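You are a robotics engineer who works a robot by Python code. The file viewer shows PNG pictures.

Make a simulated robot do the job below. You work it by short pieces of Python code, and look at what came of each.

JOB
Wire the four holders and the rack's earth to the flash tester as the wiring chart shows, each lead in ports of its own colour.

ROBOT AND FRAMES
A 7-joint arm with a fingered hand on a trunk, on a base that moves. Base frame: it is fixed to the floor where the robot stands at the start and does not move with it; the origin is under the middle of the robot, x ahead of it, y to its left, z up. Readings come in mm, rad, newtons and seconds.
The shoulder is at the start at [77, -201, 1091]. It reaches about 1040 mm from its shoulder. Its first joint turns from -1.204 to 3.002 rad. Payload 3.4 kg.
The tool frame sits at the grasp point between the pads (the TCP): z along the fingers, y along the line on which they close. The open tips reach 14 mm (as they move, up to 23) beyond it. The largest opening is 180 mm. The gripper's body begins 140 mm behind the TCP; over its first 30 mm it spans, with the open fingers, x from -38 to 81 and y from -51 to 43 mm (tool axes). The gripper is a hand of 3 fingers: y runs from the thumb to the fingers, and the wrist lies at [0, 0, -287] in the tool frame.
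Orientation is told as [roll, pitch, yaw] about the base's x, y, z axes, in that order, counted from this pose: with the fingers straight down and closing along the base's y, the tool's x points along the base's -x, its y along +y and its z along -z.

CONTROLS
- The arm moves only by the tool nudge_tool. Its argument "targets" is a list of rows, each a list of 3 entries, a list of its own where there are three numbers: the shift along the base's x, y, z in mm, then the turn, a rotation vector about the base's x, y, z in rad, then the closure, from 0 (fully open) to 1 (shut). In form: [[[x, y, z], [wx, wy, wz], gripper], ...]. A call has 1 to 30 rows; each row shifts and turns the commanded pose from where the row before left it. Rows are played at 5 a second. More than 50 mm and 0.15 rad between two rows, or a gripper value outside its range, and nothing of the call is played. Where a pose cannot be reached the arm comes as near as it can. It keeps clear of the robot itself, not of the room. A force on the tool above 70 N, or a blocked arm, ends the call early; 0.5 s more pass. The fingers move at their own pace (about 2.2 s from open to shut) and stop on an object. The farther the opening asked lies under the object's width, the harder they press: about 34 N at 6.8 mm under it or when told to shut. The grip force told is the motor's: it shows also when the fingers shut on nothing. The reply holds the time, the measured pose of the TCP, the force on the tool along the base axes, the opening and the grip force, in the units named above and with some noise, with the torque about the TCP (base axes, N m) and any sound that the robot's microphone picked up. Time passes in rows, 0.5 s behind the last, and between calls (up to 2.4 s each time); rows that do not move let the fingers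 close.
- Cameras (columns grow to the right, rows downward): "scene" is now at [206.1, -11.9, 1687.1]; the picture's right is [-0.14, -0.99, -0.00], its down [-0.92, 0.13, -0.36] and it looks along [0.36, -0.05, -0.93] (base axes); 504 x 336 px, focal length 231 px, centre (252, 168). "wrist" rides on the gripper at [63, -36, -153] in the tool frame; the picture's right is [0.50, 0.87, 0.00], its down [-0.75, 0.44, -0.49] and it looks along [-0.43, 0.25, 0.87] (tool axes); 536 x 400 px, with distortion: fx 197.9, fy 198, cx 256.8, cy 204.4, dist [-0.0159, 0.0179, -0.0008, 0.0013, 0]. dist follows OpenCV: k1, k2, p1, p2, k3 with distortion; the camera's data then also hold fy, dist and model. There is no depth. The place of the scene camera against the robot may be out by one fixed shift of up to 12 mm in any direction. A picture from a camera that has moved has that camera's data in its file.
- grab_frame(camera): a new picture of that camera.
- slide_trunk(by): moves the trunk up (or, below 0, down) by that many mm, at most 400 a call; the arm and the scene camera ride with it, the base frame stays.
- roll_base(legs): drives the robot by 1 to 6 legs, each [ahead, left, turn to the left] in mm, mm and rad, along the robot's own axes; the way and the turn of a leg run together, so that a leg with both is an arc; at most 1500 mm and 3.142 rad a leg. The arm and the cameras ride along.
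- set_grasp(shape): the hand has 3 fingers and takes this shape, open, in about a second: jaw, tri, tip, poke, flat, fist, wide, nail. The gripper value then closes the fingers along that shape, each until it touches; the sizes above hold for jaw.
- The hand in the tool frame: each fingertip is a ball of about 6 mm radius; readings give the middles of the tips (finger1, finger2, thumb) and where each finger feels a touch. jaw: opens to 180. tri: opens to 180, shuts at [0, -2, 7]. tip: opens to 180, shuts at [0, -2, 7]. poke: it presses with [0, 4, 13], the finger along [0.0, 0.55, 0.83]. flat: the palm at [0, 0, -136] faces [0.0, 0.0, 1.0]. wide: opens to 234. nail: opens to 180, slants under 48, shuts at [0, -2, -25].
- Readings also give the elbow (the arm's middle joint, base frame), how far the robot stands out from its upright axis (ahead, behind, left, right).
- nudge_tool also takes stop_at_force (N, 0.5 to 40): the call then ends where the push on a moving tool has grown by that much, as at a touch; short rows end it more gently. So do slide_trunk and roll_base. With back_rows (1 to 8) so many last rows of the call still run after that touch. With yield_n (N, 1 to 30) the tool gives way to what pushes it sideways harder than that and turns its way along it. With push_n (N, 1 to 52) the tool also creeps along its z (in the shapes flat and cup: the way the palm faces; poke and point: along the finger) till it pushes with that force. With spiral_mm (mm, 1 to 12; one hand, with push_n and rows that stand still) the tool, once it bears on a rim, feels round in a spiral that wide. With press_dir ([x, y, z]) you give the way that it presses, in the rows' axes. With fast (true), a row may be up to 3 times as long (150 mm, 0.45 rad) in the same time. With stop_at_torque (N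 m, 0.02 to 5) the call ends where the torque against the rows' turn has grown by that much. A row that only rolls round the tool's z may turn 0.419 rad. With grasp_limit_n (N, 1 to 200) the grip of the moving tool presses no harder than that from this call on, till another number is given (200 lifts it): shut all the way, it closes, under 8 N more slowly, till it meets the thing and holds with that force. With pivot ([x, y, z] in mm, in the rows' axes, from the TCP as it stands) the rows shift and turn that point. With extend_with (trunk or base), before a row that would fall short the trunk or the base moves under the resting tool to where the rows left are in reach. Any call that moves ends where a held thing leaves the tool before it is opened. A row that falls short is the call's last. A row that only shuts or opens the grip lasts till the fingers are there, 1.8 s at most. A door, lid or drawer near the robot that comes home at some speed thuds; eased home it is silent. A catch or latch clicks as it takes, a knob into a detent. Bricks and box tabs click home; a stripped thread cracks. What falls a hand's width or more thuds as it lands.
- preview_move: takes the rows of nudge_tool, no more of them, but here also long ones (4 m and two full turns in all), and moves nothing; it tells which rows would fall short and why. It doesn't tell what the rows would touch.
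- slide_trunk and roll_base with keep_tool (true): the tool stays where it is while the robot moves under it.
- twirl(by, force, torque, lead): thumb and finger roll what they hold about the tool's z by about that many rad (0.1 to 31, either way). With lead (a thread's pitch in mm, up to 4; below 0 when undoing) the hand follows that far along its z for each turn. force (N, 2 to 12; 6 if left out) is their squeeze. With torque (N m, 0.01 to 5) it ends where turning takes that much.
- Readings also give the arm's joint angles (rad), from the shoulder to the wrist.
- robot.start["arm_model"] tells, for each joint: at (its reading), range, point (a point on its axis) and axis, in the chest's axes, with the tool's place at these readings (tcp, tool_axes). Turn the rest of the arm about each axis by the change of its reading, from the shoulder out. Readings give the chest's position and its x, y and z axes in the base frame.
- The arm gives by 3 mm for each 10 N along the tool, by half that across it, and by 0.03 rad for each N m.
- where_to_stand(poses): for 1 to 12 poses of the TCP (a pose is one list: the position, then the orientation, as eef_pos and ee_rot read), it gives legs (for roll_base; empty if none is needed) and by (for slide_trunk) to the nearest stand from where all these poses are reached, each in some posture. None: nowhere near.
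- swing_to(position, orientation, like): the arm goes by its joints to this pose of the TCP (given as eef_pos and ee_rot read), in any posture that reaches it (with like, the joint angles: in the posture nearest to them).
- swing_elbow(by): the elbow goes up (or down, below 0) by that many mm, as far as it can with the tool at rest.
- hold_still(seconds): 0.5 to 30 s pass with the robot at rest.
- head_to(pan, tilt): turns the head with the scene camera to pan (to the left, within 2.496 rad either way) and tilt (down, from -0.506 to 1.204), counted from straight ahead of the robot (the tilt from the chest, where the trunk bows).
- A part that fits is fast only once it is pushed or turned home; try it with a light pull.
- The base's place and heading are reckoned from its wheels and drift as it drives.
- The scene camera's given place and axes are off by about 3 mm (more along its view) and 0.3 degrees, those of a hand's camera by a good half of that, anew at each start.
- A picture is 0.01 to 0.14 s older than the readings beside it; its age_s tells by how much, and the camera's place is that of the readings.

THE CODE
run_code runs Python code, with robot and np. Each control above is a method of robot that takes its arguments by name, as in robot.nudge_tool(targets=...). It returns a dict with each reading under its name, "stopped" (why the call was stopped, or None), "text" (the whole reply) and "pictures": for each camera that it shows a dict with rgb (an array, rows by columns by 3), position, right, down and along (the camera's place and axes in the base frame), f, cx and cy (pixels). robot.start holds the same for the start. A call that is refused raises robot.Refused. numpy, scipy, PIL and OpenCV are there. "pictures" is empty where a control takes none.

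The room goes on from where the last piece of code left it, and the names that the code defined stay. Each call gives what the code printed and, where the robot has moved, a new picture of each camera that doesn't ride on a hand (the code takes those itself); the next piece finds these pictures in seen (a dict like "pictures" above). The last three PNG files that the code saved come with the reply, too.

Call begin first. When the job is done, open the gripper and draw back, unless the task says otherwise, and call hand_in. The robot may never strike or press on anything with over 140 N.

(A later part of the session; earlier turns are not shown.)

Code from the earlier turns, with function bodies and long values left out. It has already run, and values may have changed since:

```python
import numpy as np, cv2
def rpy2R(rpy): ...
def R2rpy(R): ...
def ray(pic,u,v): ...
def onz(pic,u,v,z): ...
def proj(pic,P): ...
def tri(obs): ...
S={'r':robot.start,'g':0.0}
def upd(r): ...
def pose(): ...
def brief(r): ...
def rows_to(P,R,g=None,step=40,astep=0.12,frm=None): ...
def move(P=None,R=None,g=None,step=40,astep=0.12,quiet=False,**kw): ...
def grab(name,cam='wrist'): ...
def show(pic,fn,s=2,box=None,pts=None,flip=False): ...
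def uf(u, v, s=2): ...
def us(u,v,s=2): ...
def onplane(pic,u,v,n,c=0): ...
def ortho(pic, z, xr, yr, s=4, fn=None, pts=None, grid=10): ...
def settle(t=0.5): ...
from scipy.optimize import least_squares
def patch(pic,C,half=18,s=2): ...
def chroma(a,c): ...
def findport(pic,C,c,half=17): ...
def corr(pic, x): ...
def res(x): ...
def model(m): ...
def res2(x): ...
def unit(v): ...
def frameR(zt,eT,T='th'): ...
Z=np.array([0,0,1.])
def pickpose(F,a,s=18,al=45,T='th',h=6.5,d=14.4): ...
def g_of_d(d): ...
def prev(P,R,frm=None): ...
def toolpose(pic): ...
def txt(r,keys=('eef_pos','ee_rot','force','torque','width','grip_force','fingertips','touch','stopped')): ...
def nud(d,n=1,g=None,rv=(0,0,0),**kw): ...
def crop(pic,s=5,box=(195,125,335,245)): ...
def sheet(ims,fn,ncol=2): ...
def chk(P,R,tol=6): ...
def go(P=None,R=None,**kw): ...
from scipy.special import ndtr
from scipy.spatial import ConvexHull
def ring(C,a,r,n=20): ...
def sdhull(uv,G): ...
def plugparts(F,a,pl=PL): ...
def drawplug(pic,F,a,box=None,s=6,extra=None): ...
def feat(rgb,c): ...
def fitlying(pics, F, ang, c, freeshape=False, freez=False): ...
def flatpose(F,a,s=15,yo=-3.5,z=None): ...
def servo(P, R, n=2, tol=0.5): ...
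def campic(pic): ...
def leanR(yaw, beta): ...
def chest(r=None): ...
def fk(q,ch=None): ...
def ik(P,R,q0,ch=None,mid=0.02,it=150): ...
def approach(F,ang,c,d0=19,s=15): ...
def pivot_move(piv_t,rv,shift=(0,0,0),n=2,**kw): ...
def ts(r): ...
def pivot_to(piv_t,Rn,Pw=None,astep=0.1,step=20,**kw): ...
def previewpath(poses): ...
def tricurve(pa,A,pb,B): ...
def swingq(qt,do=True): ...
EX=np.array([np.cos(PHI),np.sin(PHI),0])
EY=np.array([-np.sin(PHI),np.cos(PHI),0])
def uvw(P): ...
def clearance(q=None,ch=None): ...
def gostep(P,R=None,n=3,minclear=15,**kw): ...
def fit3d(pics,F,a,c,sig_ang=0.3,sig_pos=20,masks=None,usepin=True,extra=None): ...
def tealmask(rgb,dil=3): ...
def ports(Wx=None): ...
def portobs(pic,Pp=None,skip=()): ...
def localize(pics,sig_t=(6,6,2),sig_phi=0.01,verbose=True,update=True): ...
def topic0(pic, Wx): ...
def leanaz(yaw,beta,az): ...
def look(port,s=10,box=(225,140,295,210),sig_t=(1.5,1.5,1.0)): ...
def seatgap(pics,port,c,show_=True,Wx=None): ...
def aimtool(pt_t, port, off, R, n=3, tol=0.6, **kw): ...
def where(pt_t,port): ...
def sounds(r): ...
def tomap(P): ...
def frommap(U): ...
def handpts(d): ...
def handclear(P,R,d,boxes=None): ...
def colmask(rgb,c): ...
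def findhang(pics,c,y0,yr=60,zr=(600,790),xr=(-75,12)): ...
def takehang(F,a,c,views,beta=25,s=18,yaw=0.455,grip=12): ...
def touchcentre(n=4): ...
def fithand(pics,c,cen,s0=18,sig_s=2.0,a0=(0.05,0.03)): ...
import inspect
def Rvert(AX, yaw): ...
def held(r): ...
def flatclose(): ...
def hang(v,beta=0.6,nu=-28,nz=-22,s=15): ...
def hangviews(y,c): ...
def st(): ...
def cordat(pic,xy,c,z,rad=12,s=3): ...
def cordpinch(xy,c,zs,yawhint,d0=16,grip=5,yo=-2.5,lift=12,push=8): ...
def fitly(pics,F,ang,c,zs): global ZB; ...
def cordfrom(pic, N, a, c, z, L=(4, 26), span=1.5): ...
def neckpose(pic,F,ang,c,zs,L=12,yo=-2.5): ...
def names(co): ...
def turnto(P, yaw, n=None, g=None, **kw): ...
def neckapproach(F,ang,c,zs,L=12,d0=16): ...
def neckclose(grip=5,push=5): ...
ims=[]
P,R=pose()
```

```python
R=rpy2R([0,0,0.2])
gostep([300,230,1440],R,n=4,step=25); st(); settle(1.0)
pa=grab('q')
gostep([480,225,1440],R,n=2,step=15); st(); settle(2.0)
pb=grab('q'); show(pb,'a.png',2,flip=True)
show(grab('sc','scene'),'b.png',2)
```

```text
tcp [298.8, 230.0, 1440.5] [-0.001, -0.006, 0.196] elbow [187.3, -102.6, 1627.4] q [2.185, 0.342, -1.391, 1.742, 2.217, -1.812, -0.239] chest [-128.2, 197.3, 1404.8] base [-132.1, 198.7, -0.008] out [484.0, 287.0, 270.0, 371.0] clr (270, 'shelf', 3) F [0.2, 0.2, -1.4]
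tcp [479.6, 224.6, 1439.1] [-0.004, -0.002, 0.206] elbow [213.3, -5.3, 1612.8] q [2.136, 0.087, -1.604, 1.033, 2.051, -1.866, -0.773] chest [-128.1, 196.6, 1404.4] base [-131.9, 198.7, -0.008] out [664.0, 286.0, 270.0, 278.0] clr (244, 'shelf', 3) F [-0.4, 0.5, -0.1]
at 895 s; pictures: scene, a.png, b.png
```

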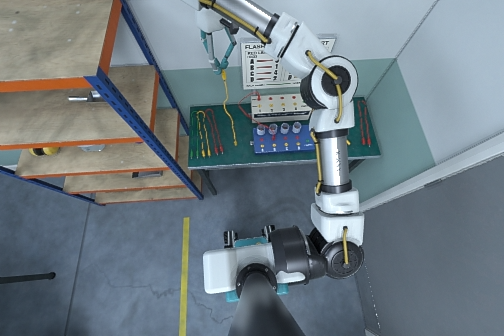

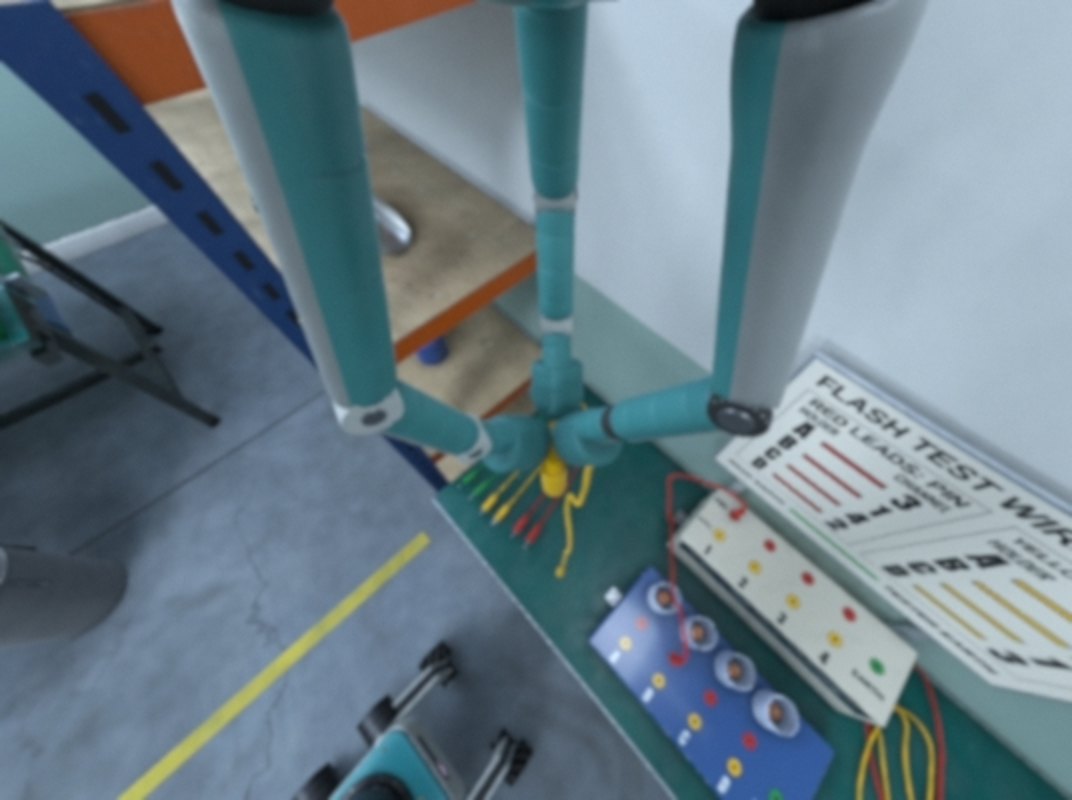

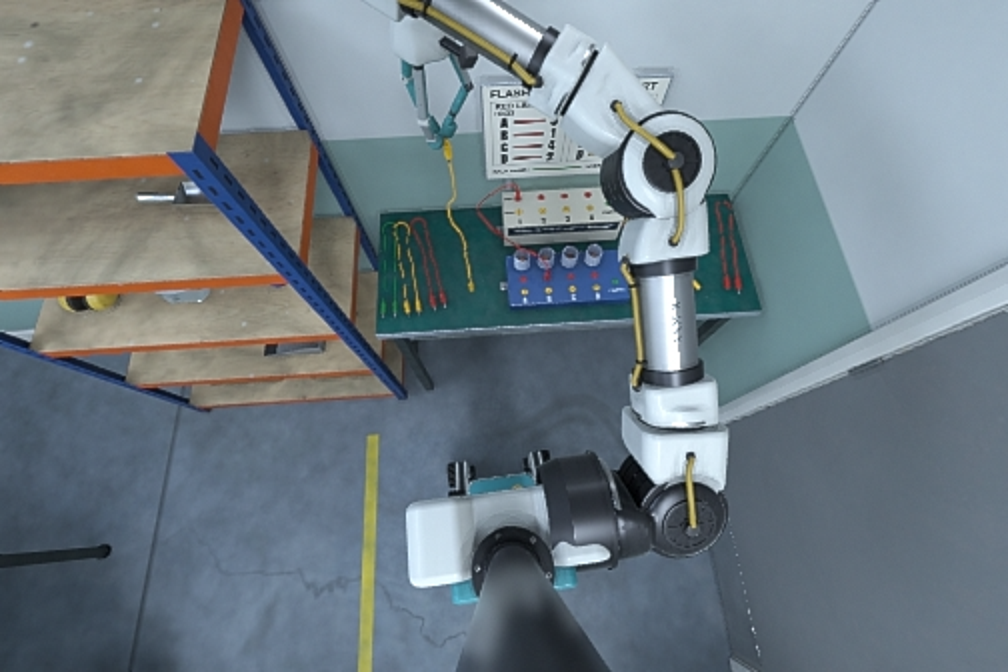

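```python
R=rpy2R([0,0,0.6])
gostep([590,215,1420],R,n=2,step=15); settle(1.5); st()
gostep([585,215,1350],R,n=1,step=12); 
r=upd(robot.slide_trunk(by=-60)); 
gostep([545,200,1240],R,n=1,step=15)
r=upd(robot.slide_trunk(by=-120)); st()
gostep([490,120,1050],rpy2R([0,0,1.05]),n=2,step=15); st()
settle(1); pb=grab('q'); show(pb,'a.png',2,flip=True)
show(grab('sc','scene'),'b.png',2)
```

```text
Traceback (most recent call last):
  File "code130", line 3, in <module>
    gostep([590,215,1420],R,n=2,step=15); settle(1.5); st()
    ~~~~~~^^^^^^^^^^^^^^^^^^^^^^^^^^^^^^
  File "code69", line 19, in gostep
    r=go(p0+(np.array(P)-p0)*i/n,Rot.from_rotvec(rv*i/n).as_matrix()@Ra,**kw)
  File "code19", line 8, in go
    kw.setdefault('quiet',True); r=move(P,R,**kw); chk(P,R); return r
                                                   ~~~^^^^^
  File "code19", line 5, in chk
    if e>tol or ea>0.04: raise RuntimeError(f'short by {e:.1f} mm {ea:.3f} rad; stop={S["r"]["stopped"]} joints={S["r"]["joint angles"]}')
                         ^^^^^^^^^^^^^^^^^^^^^^^^^^^^^^^^^^^^^^^^^^^^^^^^^^^^^^^^^^^^^^^^^^^^^^^^^^^^^^^^^^^^^^^^^^^^^^^^^^^^^^^^^^^^^^^^^
RuntimeError: short by 50.1 mm 0.174 rad; stop=None joints=[1.995, -0.199, -1.332, 0.405, 1.6, -2.012, -1.342]
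at 900 s; pictures: scene
```

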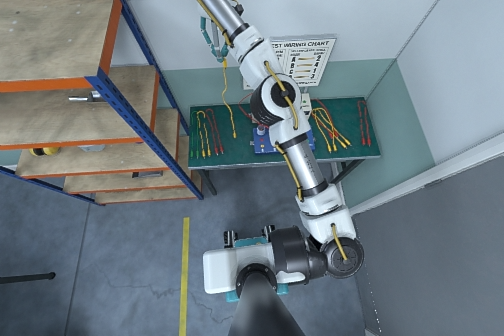

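```python
st(); print(S['r']['text'][:200])
R=rpy2R([0,0,0.6])
r=move([545,215,1380],R,step=12,quiet=True); st()
r=move([535,212,1330],R,step=12,quiet=True); st()
r=upd(robot.slide_trunk(by=-60)); 
gostep([510,195,1220],R,n=1,step=15)
r=upd(robot.slide_trunk(by=-120)); st()
gostep([490,110,1040],rpy2R([0,0,1.05]),n=2,step=15); st()
settle(1); pb=grab('q'); show(pb,'a.png',2,flip=True)
show(grab('sc','scene'),'b.png',2)
```

```text
tcp [540.7, 217.8, 1428.3] [-0.004, 0.005, 0.426] elbow [220.8, 105.2, 1565.5] q [1.995, -0.199, -1.332, 0.405, 1.6, -2.012, -1.342] chest [-127.3, 198.6, 1406.4] base [-132.0, 198.6, -0.008] out [726.0, 286.0, 270.0, 272.0] clr (209, 'wall', 3) F [-0.3, 0.1, -0.6]
time: 899.8
eef_pos: [540.7, 217.8, 1428.3]
ee_rot: [-0.004, 0.005, 0.426]
force: [-0.3, 0.1, -0.6]
torque: [0.0, 0.0, 0.0]
width: 0.3
grip_force: 4.8
shape: tri
fingertips: [[7.5, 5.0, 7.8], [-7.1, 4
tcp [542.2, 215.3, 1379.8] [0.005, -0.003, 0.596] elbow [246.8, 29.0, 1540.8] q [1.918, -0.002, -1.408, 0.81, 1.723, -1.918, -1.306] chest [-128.0, 197.3, 1405.3] base [-132.0, 198.7, -0.008] out [727.0, 286.0, 270.0, 271.0] clr (209, 'wall', 3) F [-0.2, 0.2, -0.7]
tcp [535.3, 212.5, 1326.8] [0.006, -0.002, 0.604] elbow [253.6, -10.8, 1514.4] q [1.852, 0.101, -1.436, 1.035, 1.735, -1.845, -1.206] chest [-129.0, 196.6, 1403.9] base [-132.0, 198.7, -0.008] out [719.0, 286.0, 270.0, 289.0] clr (217, 'wall', 3) F [-0.5, 0.0, -0.5]
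tcp [510.1, 197.3, 1099.2] [-0.004, -0.003, 0.604] elbow [283.1, -52.0, 1240.8] q [1.599, 0.202, -1.114, 1.381, 1.452, -2.012, -1.035] chest [-116.0, 198.2, 1232.6] base [-132.0, 198.7, -0.008] out [691.0, 286.0, 270.0, 335.0] clr (229, 'chart', 4) F [1.3, 0.0, -0.2]
tcp [492.8, 111.6, 1039.3] [0.002, -0.001, 1.051] elbow [247.3, -157.6, 1267.7] q [1.705, 0.497, -1.442, 1.62, 1.658, -1.738, -1.494] chest [-115.3, 195.4, 1232.0] base [-132.0, 198.7, -0.008] out [685.0, 287.0, 270.0, 435.0] clr (227, 'chart', 3) F [0.6, -0.3, -0.1]
at 917 s; pictures: scene, a.png, b.png
```

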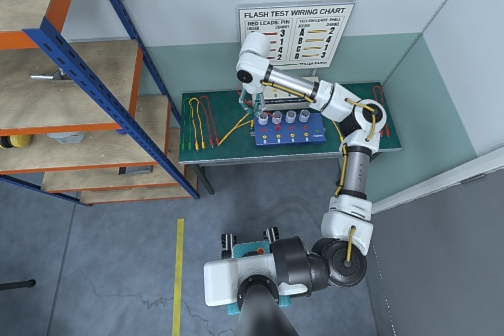

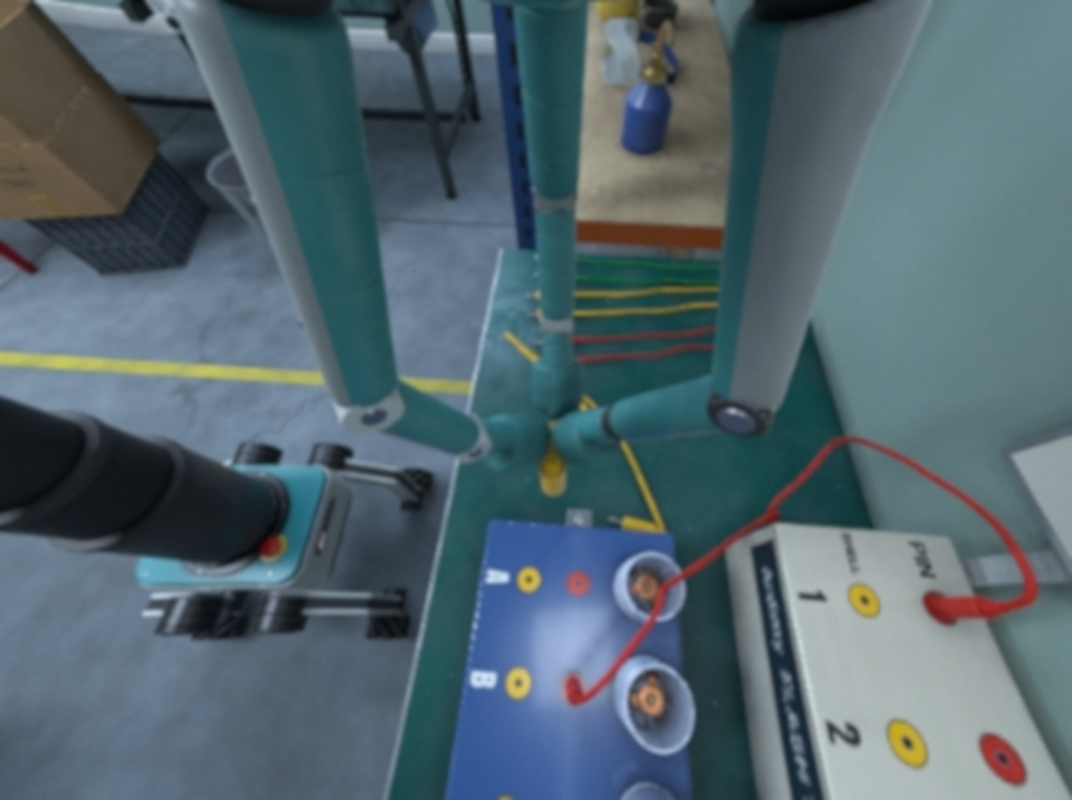

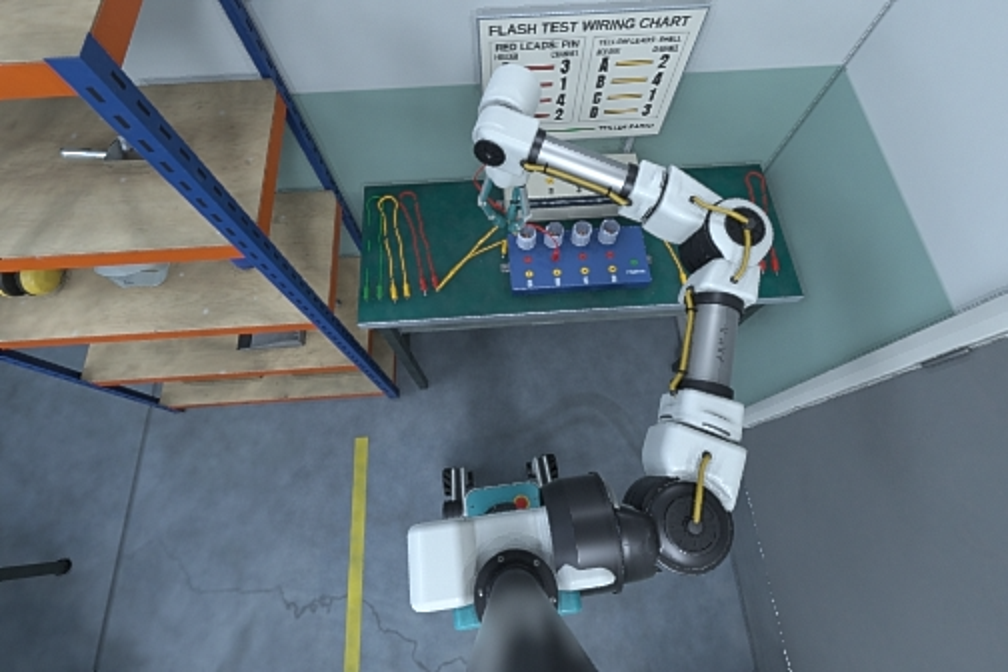

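```python
def fithang(pic,c,N0=(14,-5,9),sig_ang=0.25,sig_pos=3):
    p_,R_=toolpose(pic); N=p_+R_@np.array(N0,float); m=~tealmask(pic['rgb'],1) if c!='g' else None
    ex=lambda F,a:(R_.T@(F-40*a-N))/sig_pos
    F,a,e=fit3d([pic],N-Z*40,-Z,c,sig_ang=sig_ang,sig_pos=20,masks=[m],extra=ex)
    return F,a,e,R_.T@(F-40*a-p_)
ims=[];HP=[]
for b in (0,0.3,0.6):
    gostep([480,30,1000],leanaz(1.05,b,-np.pi/2),n=1,step=15,astep=0.06); settle(1.5); pic=grab('q'); HP.append(pic)
    F,a,e,Nt=fithang(pic,'y'); print(b,F,a,round(e,2),'neck in tool',Nt); ims.append(drawplug(pic,F,a,s=5))
sheet(ims,'o.png',3); show(pic,'a.png',2,flip=True); st()
```

```text
0 [478.795  12.219 957.348] [ 0.061 -0.07  -0.996] 0.53 neck in tool [12.226 -3.455  1.921]
0.3 [478.328  23.543 938.244] [-0.095 -0.821 -0.563] 1.27 neck in tool [-10.816   4.992  46.138]
0.6 [479.319  28.142 941.646] [ 0.005 -0.091 -0.996] 0.75 neck in tool [ 8.269 -3.266 15.719]
tcp [480.7, 31.0, 1000.9] [0.323, -0.51, 0.965] elbow [152.8, -292.1, 1196.9] q [1.443, 0.925, -1.234, 1.684, 1.925, -1.377, -1.892] chest [-115.9, 195.0, 1232.2] base [-132.0, 198.7, -0.008] out [674.0, 287.0, 270.0, 577.0] clr (194, 'rack', 4) F [0.2, -0.2, -0.9]
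at 927 s; pictures: scene, o.png, a.png
```

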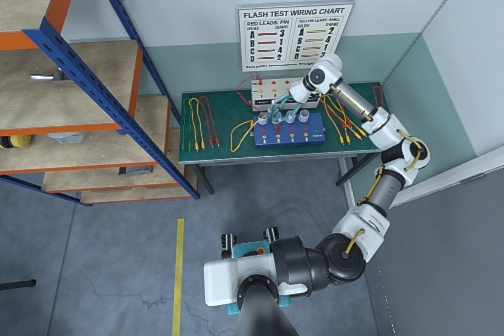

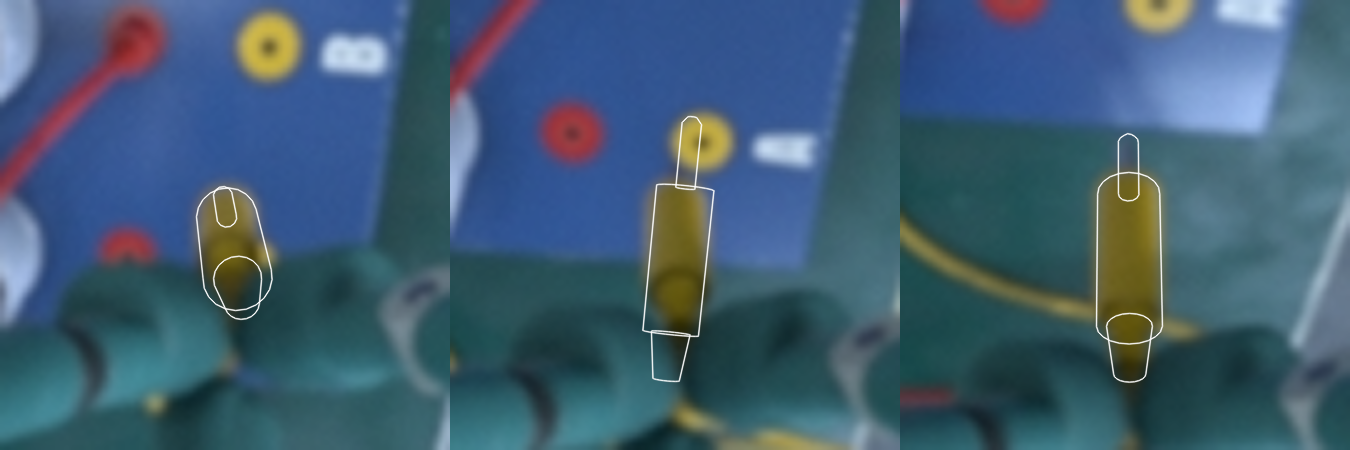

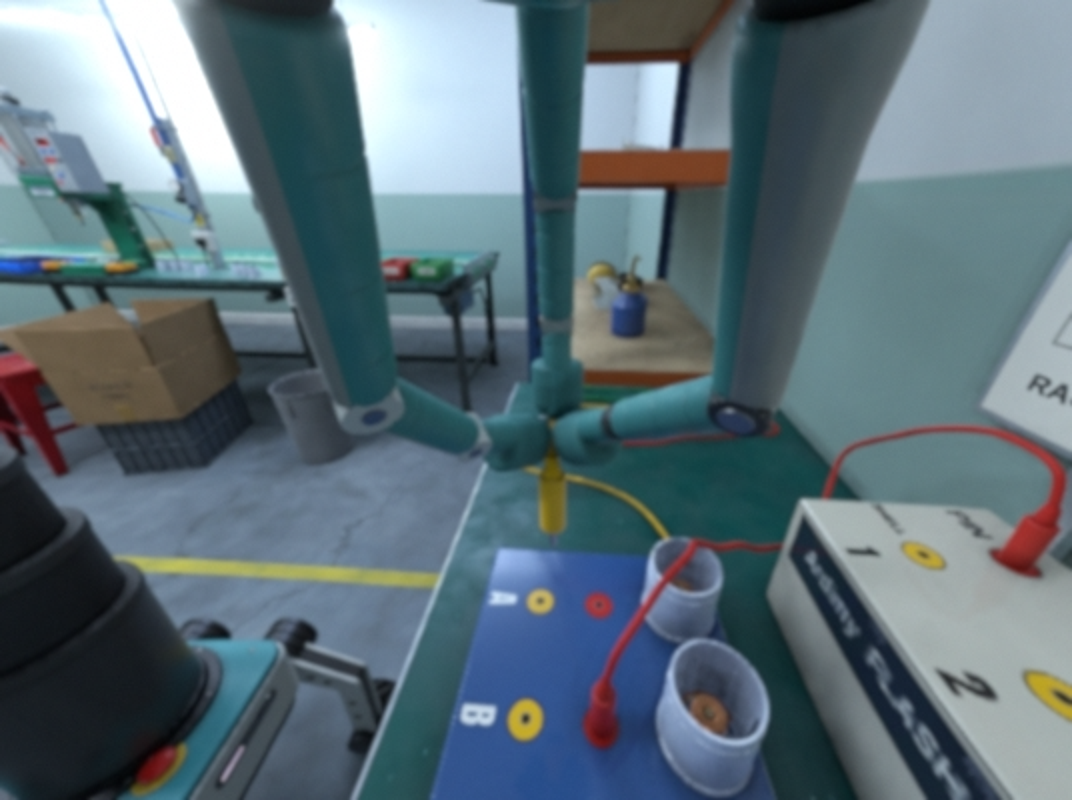

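```python
def chroma(px,c):
    px=px.astype(float); s_=px.sum(-1)+15; R_,G_,B_=px[...,0],px[...,1],px[...,2]
    return {'r':(R_-G_),'y':(R_-B_),'g':(2*G_-B_-R_)}[c]
def ringmask(pic,c,r=11):
    m=np.ones(pic['rgb'].shape[:2],np.uint8)
    for n,T in ports().items():
        if n[-1]==c:
            if (T-pic['position'])@pic['along']<30: continue
            uv=proj(pic,ring(T,Z,r)); 
            if np.abs(uv).max()<3000: cv2.fillConvexPoly(m,np.round(uv[ConvexHull(uv).vertices]).astype(np.int32),0)
    return m>0
def fithinge(pics,c,N0=(10,-4,11),sig=(4,4,3),free=0.0):
    x=np.r_[np.array(N0,float),0,0]
    TP=[toolpose(p_) for p_ in pics]
    def get(x,k):
        p_,R_=TP[k]; N=p_+R_@x[:3]; a=unit([x[3],x[4],-1]); return N+40*a,a
    for it in range(2):
        D=[]
        for k,pic in enumerate(pics):
            F,a=get(x,k); uv=proj(pic,np.vstack([ring(F+a*4,a,11),ring(F-a*34,a,11)]))
            lo=uv.min(0).astype(int);hi=uv.max(0).astype(int)+2
            U,V=np.meshgrid(np.arange(lo[0],hi[0]),np.arange(lo[1],hi[1]));Gd=np.stack([U.ravel(),V.ravel()],1).astype(float)
            Gd=Gd[sdhull(uv,Gd)<0]; ii=Gd[:,1].astype(int),Gd[:,0].astype(int); ok=ringmask(pic,c)[ii]; Gd=Gd[ok]; ii=Gd[:,1].astype(int),Gd[:,0].astype(int)
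            D.append((pic,Gd,chroma(pic['rgb'][ii],c),(Gd[:,1]-Gd[:,1].mean())/20))
        def rs(x):
            out=[]
            for k,(pic,Gd,f,vv) in enumerate(D):
                F,a=get(x,k); cb,ct=[ndtr(-sdhull(proj(pic,p_),Gd)/1.1) for p_ in plugparts(F,a)[:2]]; ct=ct*(1-cb)
                A=np.stack([np.ones(len(Gd)),vv,cb,cb*vv,ct],1); kk=np.linalg.lstsq(A,f,rcond=None)[0]; out.append((A@kk-f)/max(abs(kk[2]),25)*5)
            return np.concatenate(out+[(x[:3]-N0)/np.array(sig),x[3:]/max(free,1e-4)])
        sol=least_squares(rs,x,loss='soft_l1',x_scale=[1,1,1,.03,.03]); x=sol.x
    return x,float(np.sqrt(np.mean(sol.fun**2))),[drawplug(p_,*get(x,k),s=5) for k,p_ in enumerate(pics)]
HP=[]
for b in (0.6,0.35,0.1):
    gostep([440,-60,950],leanaz(1.05,b,-np.pi/2),n=1,step=15,astep=0.06); settle(2); HP.append(grab('q'))
localize(HP)
x,e,ims=fithinge(HP,'y'); print(x,e)
for p_ in HP: print(fithinge([p_],'y')[:2])
print(fithinge(HP,'y',free=0.1)[:2])
sheet(ims,'o.png',3); show(HP[0],'a.png',2,flip=True); st()
```

```text
ports [['Ar', 'By', 'Cy', 'Cr'], ['2y', 'Cy', 'Cr', 'Dy', 'Dr'], ['Ay', 'Ar', '1y', '2y', 'Cy', 'Cr', 'Dy', 'Dr']] shift [ 0.266  1.057 -0.956  0.001] rms px 0.36
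[ 8.443 -3.207 26.547  0.    -0.   ] 0.5260305933846213
(array([ 8.708, -3.134, 24.8  ,  0.   , -0.   ]), 0.5251066658756905)
(array([ 8.702, -3.456, 26.004,  0.   , -0.   ]), 0.48434780192420057)
(array([ 8.912, -3.8  , 23.372,  0.   , -0.   ]), 0.5518670638851528)
(array([ 6.678, -1.729, 29.622,  0.014, -0.059]), 0.5104803287472253)
tcp [440.4, -59.5, 951.6] [0.047, -0.079, 1.051] elbow [138.7, -300.8, 1209.7] q [1.494, 0.96, -1.388, 1.885, 1.585, -1.604, -1.709] chest [-116.6, 193.5, 1233.7] base [-132.0, 198.7, -0.008] out [634.0, 288.0, 270.0, 581.0] clr (184, 'rack', 4) F [-0.4, 0.9, 0.5]
at 938 s; pictures: scene, o.png, a.png
```

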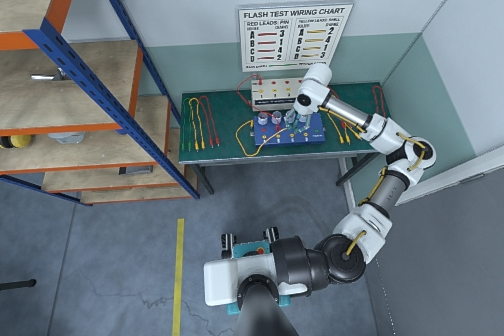

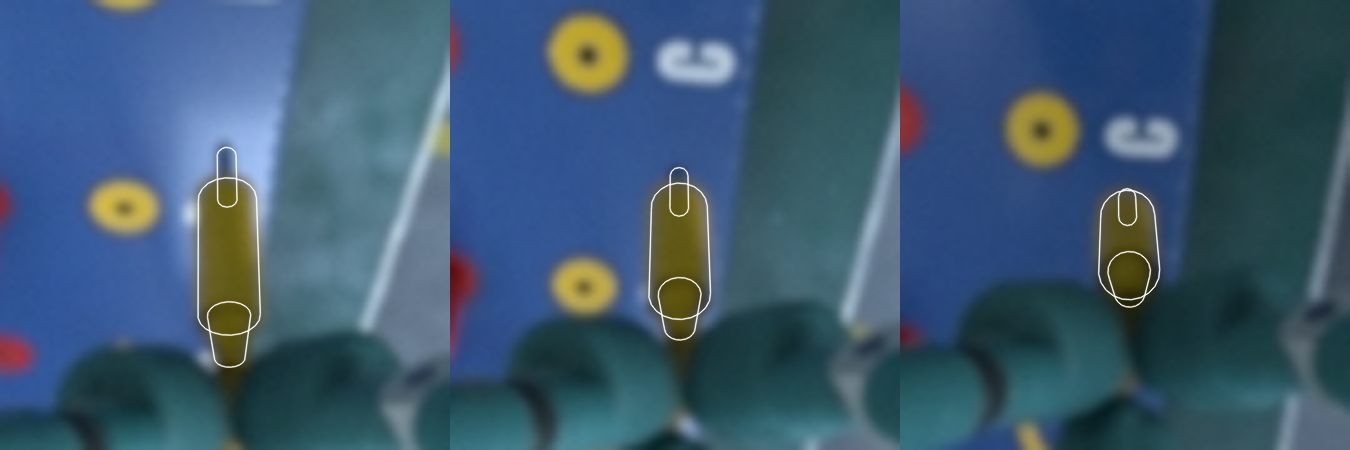

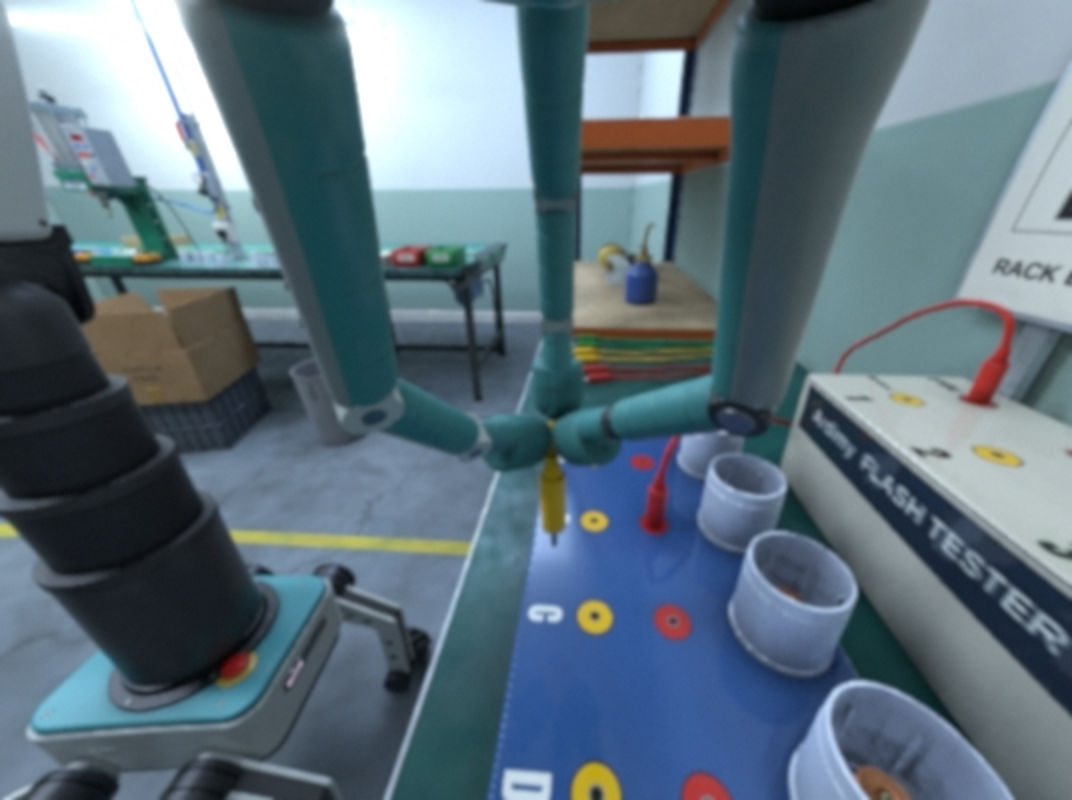

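```python
x,e,ims=fithinge(HP,'y',N0=(12,-5,11),sig=(6,6,0.02)); print(x,e)
for p_ in HP: print(fithinge([p_],'y',N0=(12,-5,11),sig=(6,6,0.02))[:2])
HN=x[:3].copy()
Rl=leanaz(1.05,0.4,-np.pi/2); 
def tipt(R): return HN+R.T@(-Z*54)
T=ports()['Cy']; off=-EY*25+EX*5
gostep(T+off+Z*12-Rl@tipt(Rl),Rl,n=1,step=10,astep=0.06); settle(1.5)
d,pic=where(tipt(pose()[1]),'Cy'); print(d-off); ims.append(crop(pic,5,(215,110,305,200)))
r=nud([0,0,-20],20,stop_at_force=1.5); txt(r); r=settle(1); d,pic=where(tipt(pose()[1]),'Cy'); print(d-off,r['force']); ims.append(crop(pic,5,(215,110,305,200)))
sheet(ims,'o.png',3)
```

```text
[11.276 -5.027 11.007  0.     0.   ] 0.6543359465303837
(array([10.914, -4.552, 11.003,  0.   ,  0.   ]), 0.642788782165706)
(array([11.364, -5.2  , 11.002,  0.   ,  0.   ]), 0.6535578614346483)
(array([11.555, -5.486, 11.001,  0.   , -0.   ]), 0.5959130177329918)
[-0.911  0.913  9.309]
eef_pos [463.1, -87.1, 898.5] | ee_rot [0.205, -0.348, 1.013] | force [-0.2, 0.0, 0.8] | torque [0.02, -0.02, -0.02] | width 0.3 | grip_force 4.7 | fingertips [[6.2, 5.0, 8.3], [-7.7, 3.7, 8.6], [0.2, -5.3, 7.8]] | touch None | stopped stopped in row 20: the force on the tool changed by as much as was asked; the commanded pose now lies on the row's line, as far along as the tool got
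[-0.83   1.564 -7.889] [-0.5, -1.0, 1.2]
at 947 s; pictures: scene, o.png
```

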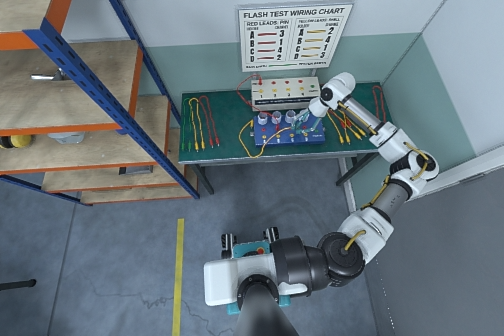

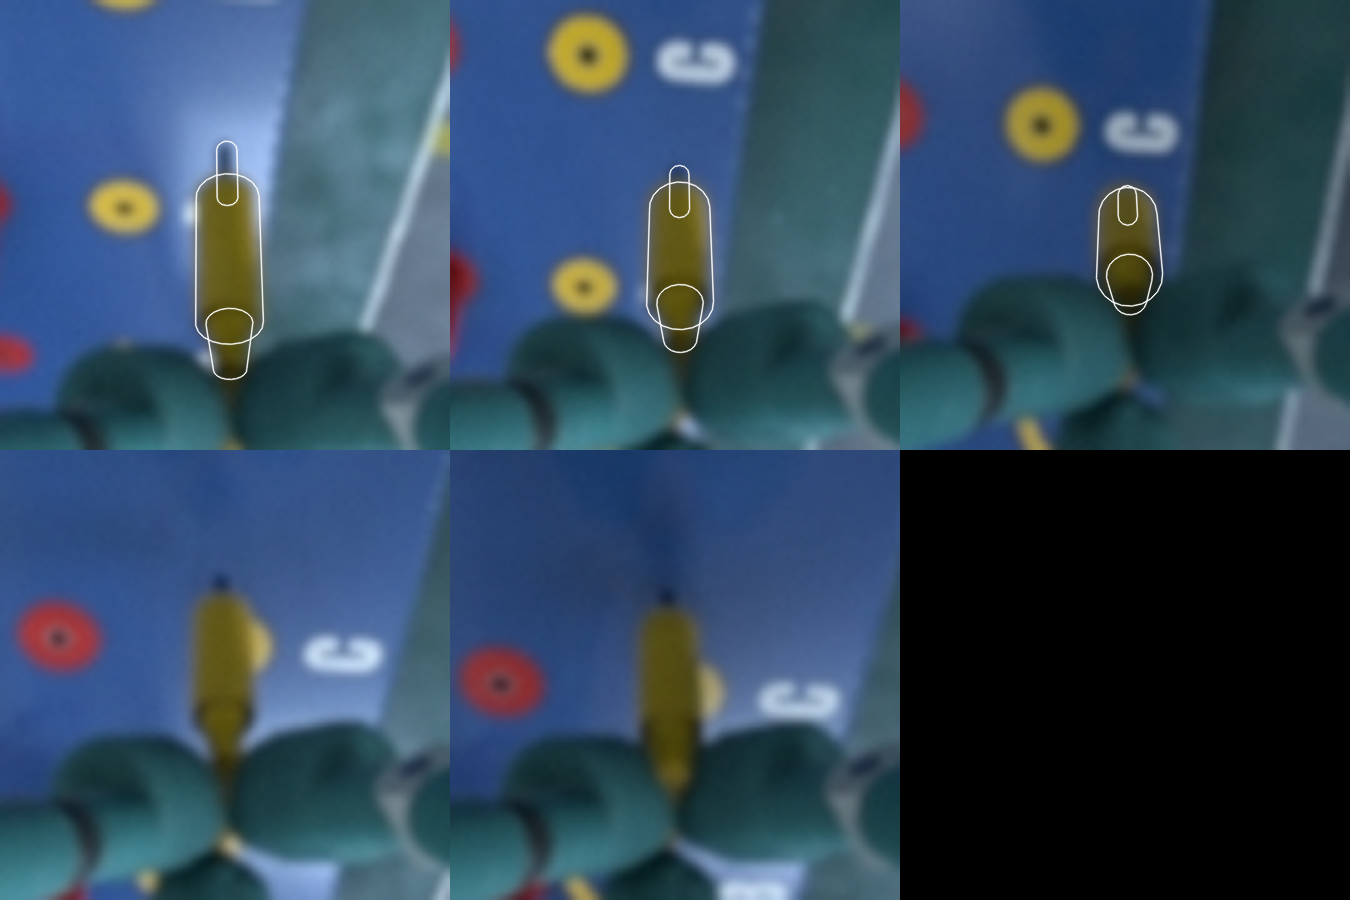

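```python
ims=[];HP2=[]
for i in range(4):
    r=nud([0,0,4],3); r=settle(0.7); d,pic=where(tipt(pose()[1]),'Cy'); print(d-off,r['force']); ims.append(crop(pic,5,(215,110,305,200)))
gostep([440,-60,945],Rl,n=1,step=10); settle(2); pic=grab('q'); x,e,im=fithinge([pic],'y',N0=(12,-5,11),sig=(6,6,0.02)); print(x,e); ims+=im; ims.append(crop(pic,5,(215,110,305,200)))
sheet(ims,'o.png',3)
```

```text
[-0.578  0.42  -4.792] [-0.1, -0.1, 0.1]
[-0.095  0.332 -0.759] [-0.4, 0.6, -0.9]
[-0.668  1.301  3.945] [1.1, -0.7, 0.7]
[-1.444  0.701  8.122] [0.5, 0.4, -0.2]
[10.155 -5.331 11.001  0.    -0.   ] 0.6419236852875615
at 957 s; pictures: scene, o.png
```

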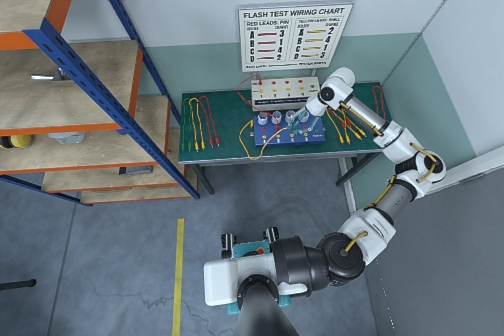

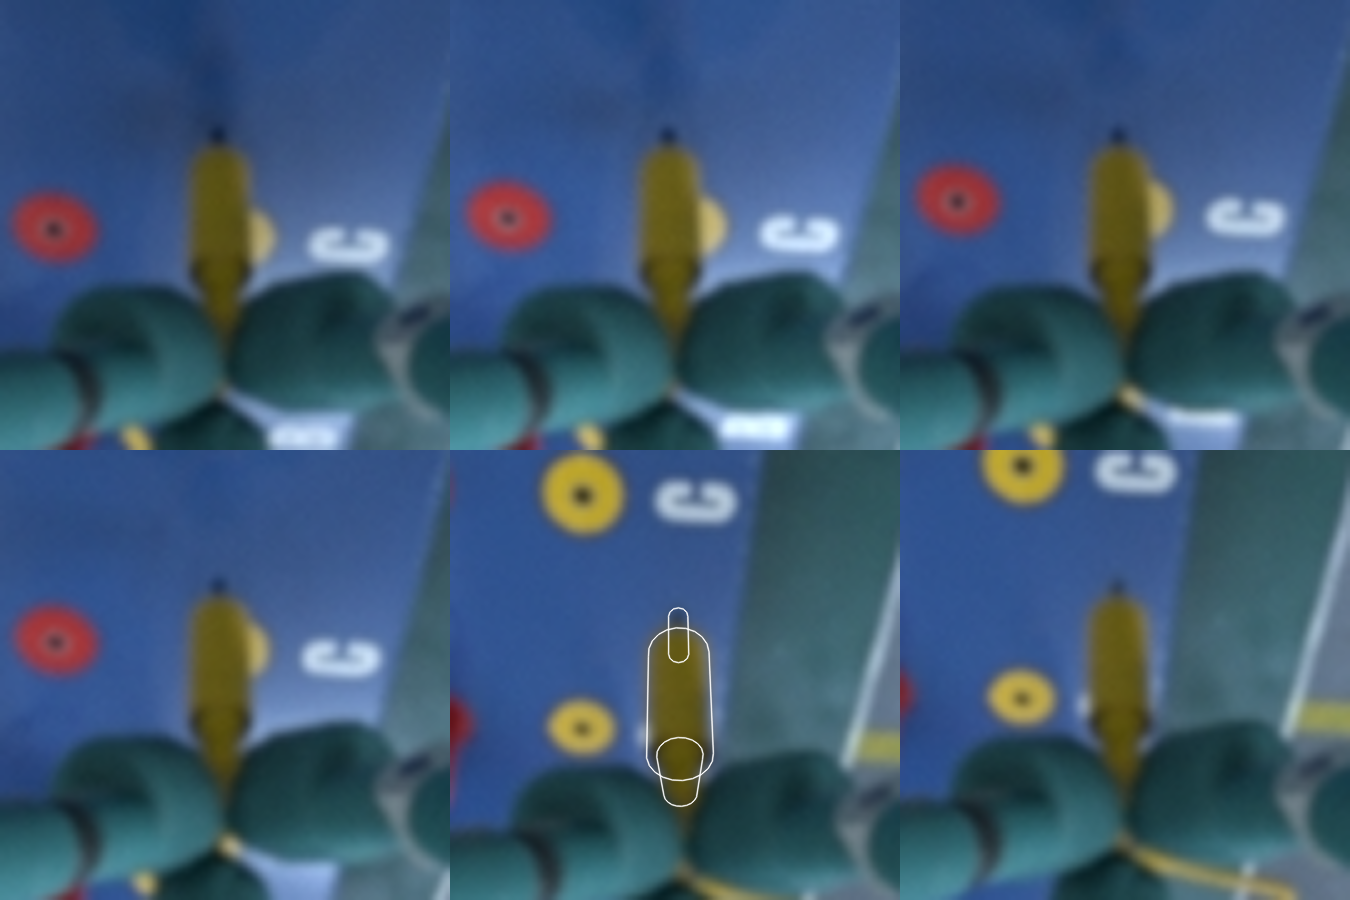

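```python
x,e,im=fithinge([pic],'y',N0=(12,-5,8.5),sig=(6,6,0.02)); HN=x[:3].copy(); print(HN)
T=ports()['Cy']
gostep(T+Z*10-Rl@tipt(Rl),Rl,n=1,step=10); settle(1)
d,pic=aimtool(tipt(pose()[1]),'Cy',Z*3,Rl,n=4,tol=0.4); settle(1.0); d,pic=where(tipt(pose()[1]),'Cy'); print(d)
BH=(220,115,300,195)
ims=[crop(pic,5,BH)]
for i in range(5):
    r=nud([-d[0]*0.7,-d[1]*0.7,-2.5],3,stop_at_force=3); r=settle(0.6); d,pic=where(tipt(pose()[1]),'Cy'); print(d,r['force']); ims.append(crop(pic,5,BH))
sheet(ims,'o.png',3)
```

```text
[10.627 -5.611  8.502]
[-0.144  0.234  3.189]
[-0.316 -0.012 -0.45 ] [0.4, 0.4, 0.3]
[ 0.014 -0.891 -2.587] [-0.7, 0.0, -0.3]
[-0.375 -0.494 -4.122] [0.5, 0.4, 0.4]
[ 0.31   0.422 -6.276] [0.4, 0.1, 1.8]
[-0.448 -0.177 -8.454] [-0.8, -0.7, 1.2]
at 971 s; pictures: scene, o.png
```

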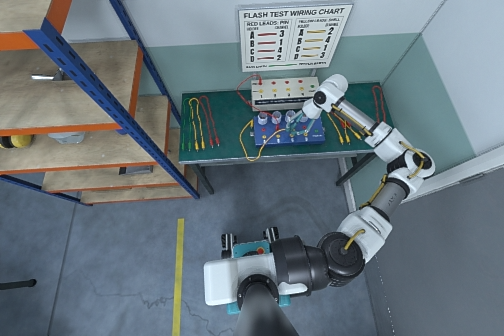

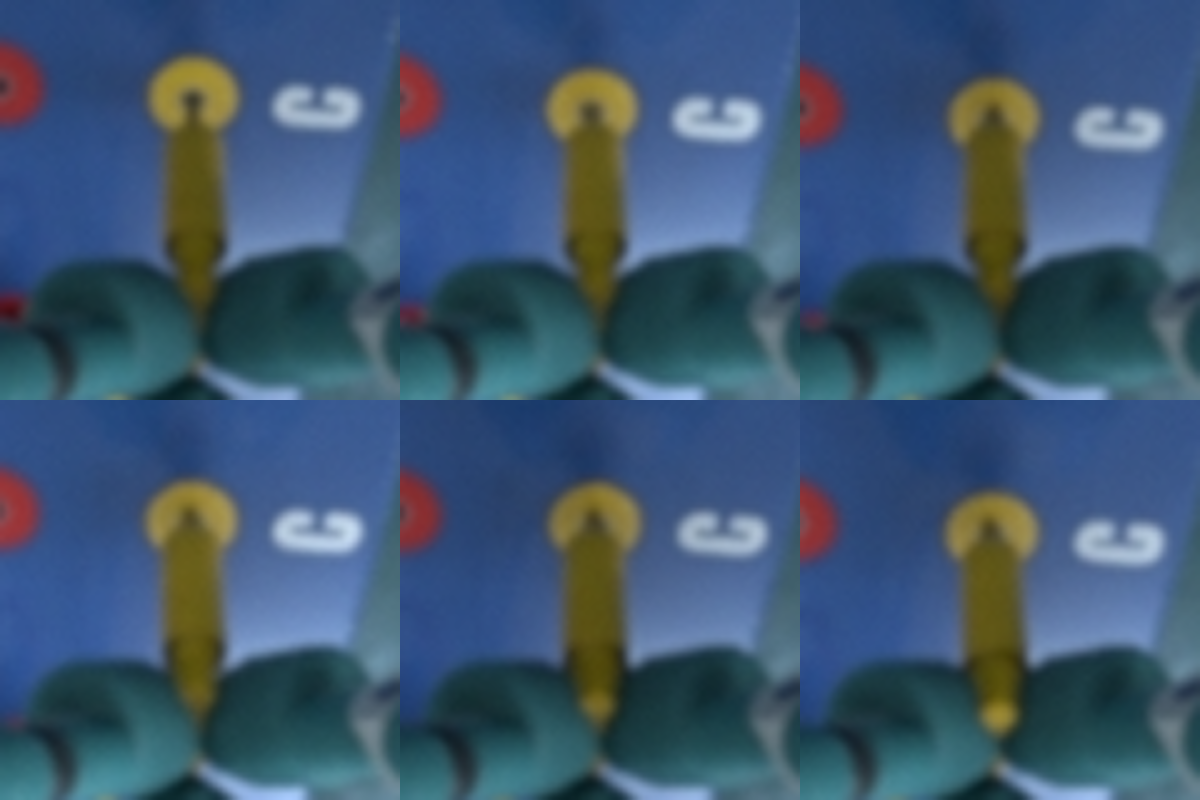

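```python
ims=[]
for i in range(6):
    r=nud([-d[0]*0.7,-d[1]*0.7,-2.5],3,stop_at_force=3); r=settle(0.6); d,pic=where(tipt(pose()[1]),'Cy'); print(d,r['force'],r['touch'] if 'touch' in r else None,r['fingertips']); ims.append(crop(pic,5,BH))
    if r['force'][2]>5: break
sheet(ims,'o.png',3)
```

```text
[  0.728  -0.391 -10.965] [-0.4, 0.7, 1.8] None [[6.6, 4.8, 8.3], [-8.6, 2.8, 7.9], [0.2, -5.3, 7.8]]
[ -1.025   0.031 -12.376] [-0.6, 0.3, 1.8] None [[6.6, 4.8, 8.3], [-8.6, 2.8, 7.9], [0.2, -5.3, 7.8]]
[ -0.514  -0.25  -14.096] [0.9, 0.0, 4.1] [[7.9, 0.3, 8.0], None, [4.6, -5.6, 7.6]] [[6.4, 5.0, 6.7], [-8.6, 2.8, 7.9], [0.2, -5.3, 7.8]]
[  0.005   1.481 -16.084] [-1.3, 1.5, 6.1] [[8.2, 1.5, 5.7], None, [4.4, -4.8, 6.8]] [[6.4, 5.0, 6.7], [-7.7, 4.0, 8.4], [-0.9, -4.7, 6.7]]
at 978 s; pictures: scene, o.png
```

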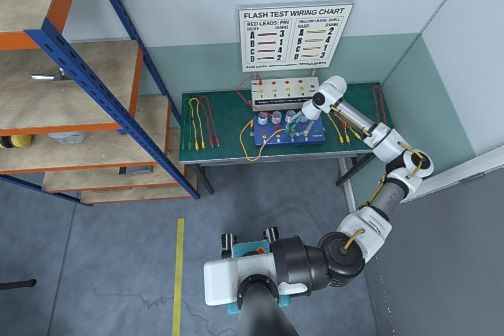

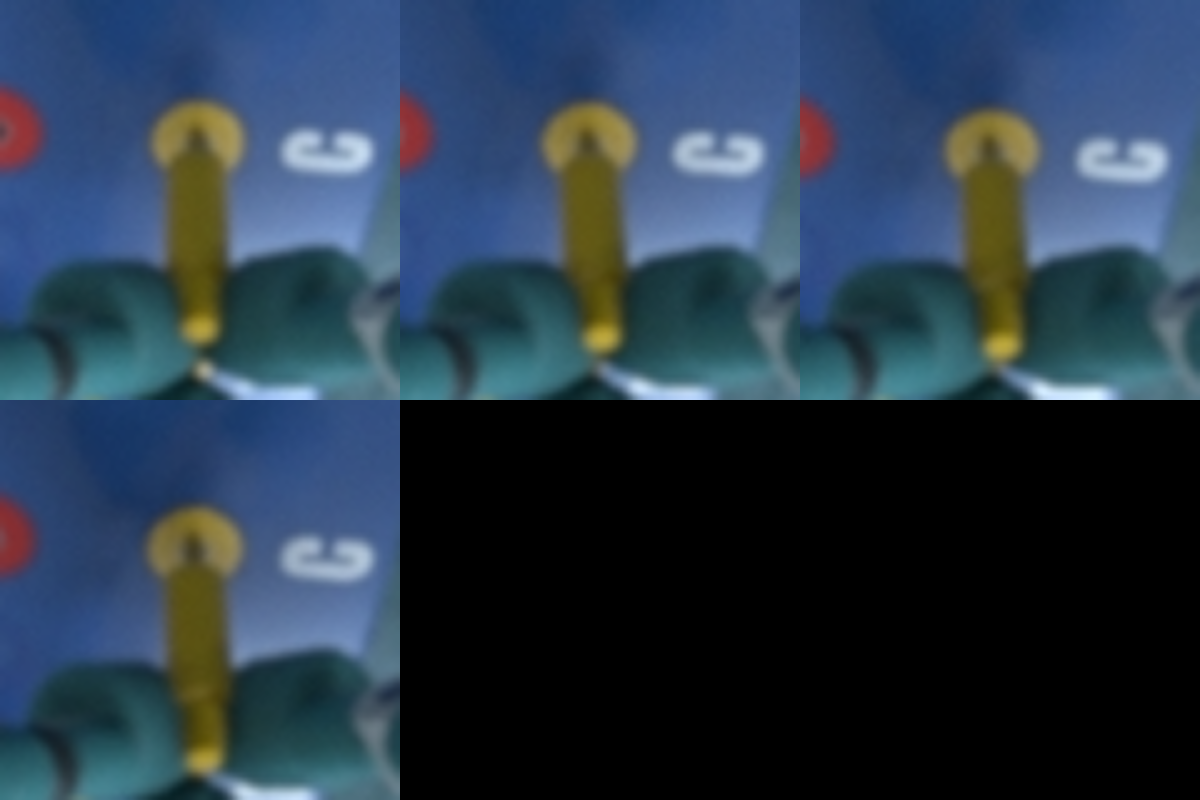

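```python
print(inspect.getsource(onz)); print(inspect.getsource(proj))
def raydir(pic,uv):
    Q=np.ravel(onz(pic,np.array([uv],float),0.0)); return unit(Q-pic['position'])
def portT(pic,port):
    Wn=localize([pic],sig_t=(1.5,1.5,1),sig_phi=0.003,update=False,verbose=False); return ports(Wn)[port]
T=portT(pic,'Cy'); p_,R_=toolpose(pic)
uv=(220+203/5-.5,115+362/5-.5); dr=raydir(pic,uv)
for dep in (2,4,6,8):
    Lh=54-dep; oc=pic['position']-T; b=oc@dr; s_=-b-np.sqrt(b*b-oc@oc+Lh**2); H=pic['position']+dr*s_; print(dep,H-T,R_.T@(H-p_))
ims=[drawplug(pic,T+Z*(14-dep),-Z,box=(225,125,295,195),s=7) for dep in (2,5,8)]
sheet(ims,'o.png',3)
```

```text
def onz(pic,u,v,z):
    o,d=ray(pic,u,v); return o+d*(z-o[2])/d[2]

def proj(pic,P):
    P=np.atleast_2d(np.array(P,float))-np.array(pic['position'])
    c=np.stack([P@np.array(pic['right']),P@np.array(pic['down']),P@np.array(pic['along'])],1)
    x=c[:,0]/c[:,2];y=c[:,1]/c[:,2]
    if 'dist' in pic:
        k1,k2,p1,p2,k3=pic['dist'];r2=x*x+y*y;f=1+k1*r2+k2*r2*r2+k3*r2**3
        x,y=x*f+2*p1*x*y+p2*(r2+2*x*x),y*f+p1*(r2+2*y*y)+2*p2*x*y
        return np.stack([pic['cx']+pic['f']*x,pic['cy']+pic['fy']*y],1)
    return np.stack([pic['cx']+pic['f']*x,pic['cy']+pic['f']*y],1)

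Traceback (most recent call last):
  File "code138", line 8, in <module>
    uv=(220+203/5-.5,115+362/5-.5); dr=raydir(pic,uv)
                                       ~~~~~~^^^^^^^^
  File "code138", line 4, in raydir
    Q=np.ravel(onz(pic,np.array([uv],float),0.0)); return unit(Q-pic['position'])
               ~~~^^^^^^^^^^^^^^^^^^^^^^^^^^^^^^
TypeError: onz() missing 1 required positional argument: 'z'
at 978 s; pictures: none, as the robot has not moved
```

```python
def raydir(pic,uv): return unit(ray(pic,uv[0],uv[1])[1])
dr=raydir(pic,uv)
for dep in (2,4,6,8):
    Lh=54-dep; oc=pic['position']-T; b=oc@dr; s_=-b-np.sqrt(b*b-oc@oc+Lh**2); H=pic['position']+dr*s_; print(dep,H-T,R_.T@(H-p_))
ims=[drawplug(pic,T+Z*(14-dep),-Z,box=(225,125,295,195),s=7) for dep in (2,5,8)]
sheet(ims,'o.png',3)
```

```text
2 [-1.245  4.306 51.806] [ 4.295 -0.616 -3.217]
4 [-1.322  6.774 49.521] [ 3.121  0.135 -0.154]
6 [-1.406  9.456 47.038] [1.846 0.95  3.174]
8 [-1.501 12.463 44.254] [0.416 1.863 6.905]
at 978 s; pictures: o.png
```

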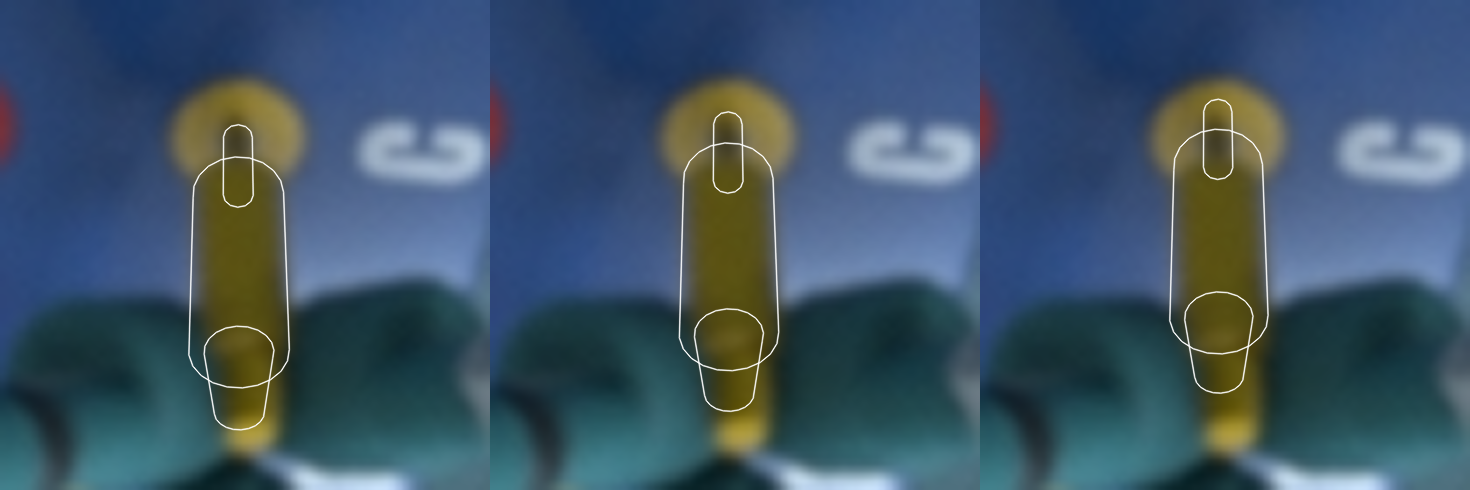

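```python
ims=[]
def ov(pic,port,dep,s=6):
    T=portT(pic,port); c0=proj(pic,T+Z*22)[0].astype(int); box=(c0[0]-33,c0[1]-33,c0[0]+33,c0[1]+33); return drawplug(pic,T+Z*(14-dep),-Z,box=box,s=s)
for sh in ([0.7,-2,0],[0.5,-2,-1],[0,-1.5,-1]):
    r=nud(sh,3,stop_at_force=4); r=settle(0.6); d,pic=where(tipt(pose()[1]),'Cy'); print(d,r['force'],r.get('touch')); ims.append(ov(pic,'Cy',2))
sheet(ims,'o.png',3)
```

```text
[  0.051  -0.079 -16.363] [0.3, 0.4, 5.5] [[7.5, 1.7, 5.9], None, [3.8, -5.9, 5.6]]
[  0.937  -1.951 -16.645] [-0.7, 1.3, 6.0] [[7.8, 1.9, 6.0], None, [2.7, -5.4, 6.5]]
[  1.274  -3.744 -17.153] [-0.1, 1.6, 7.2] [[7.6, 2.6, 4.6], None, [3.2, -4.3, 4.9]]
at 982 s; pictures: scene, o.png
```

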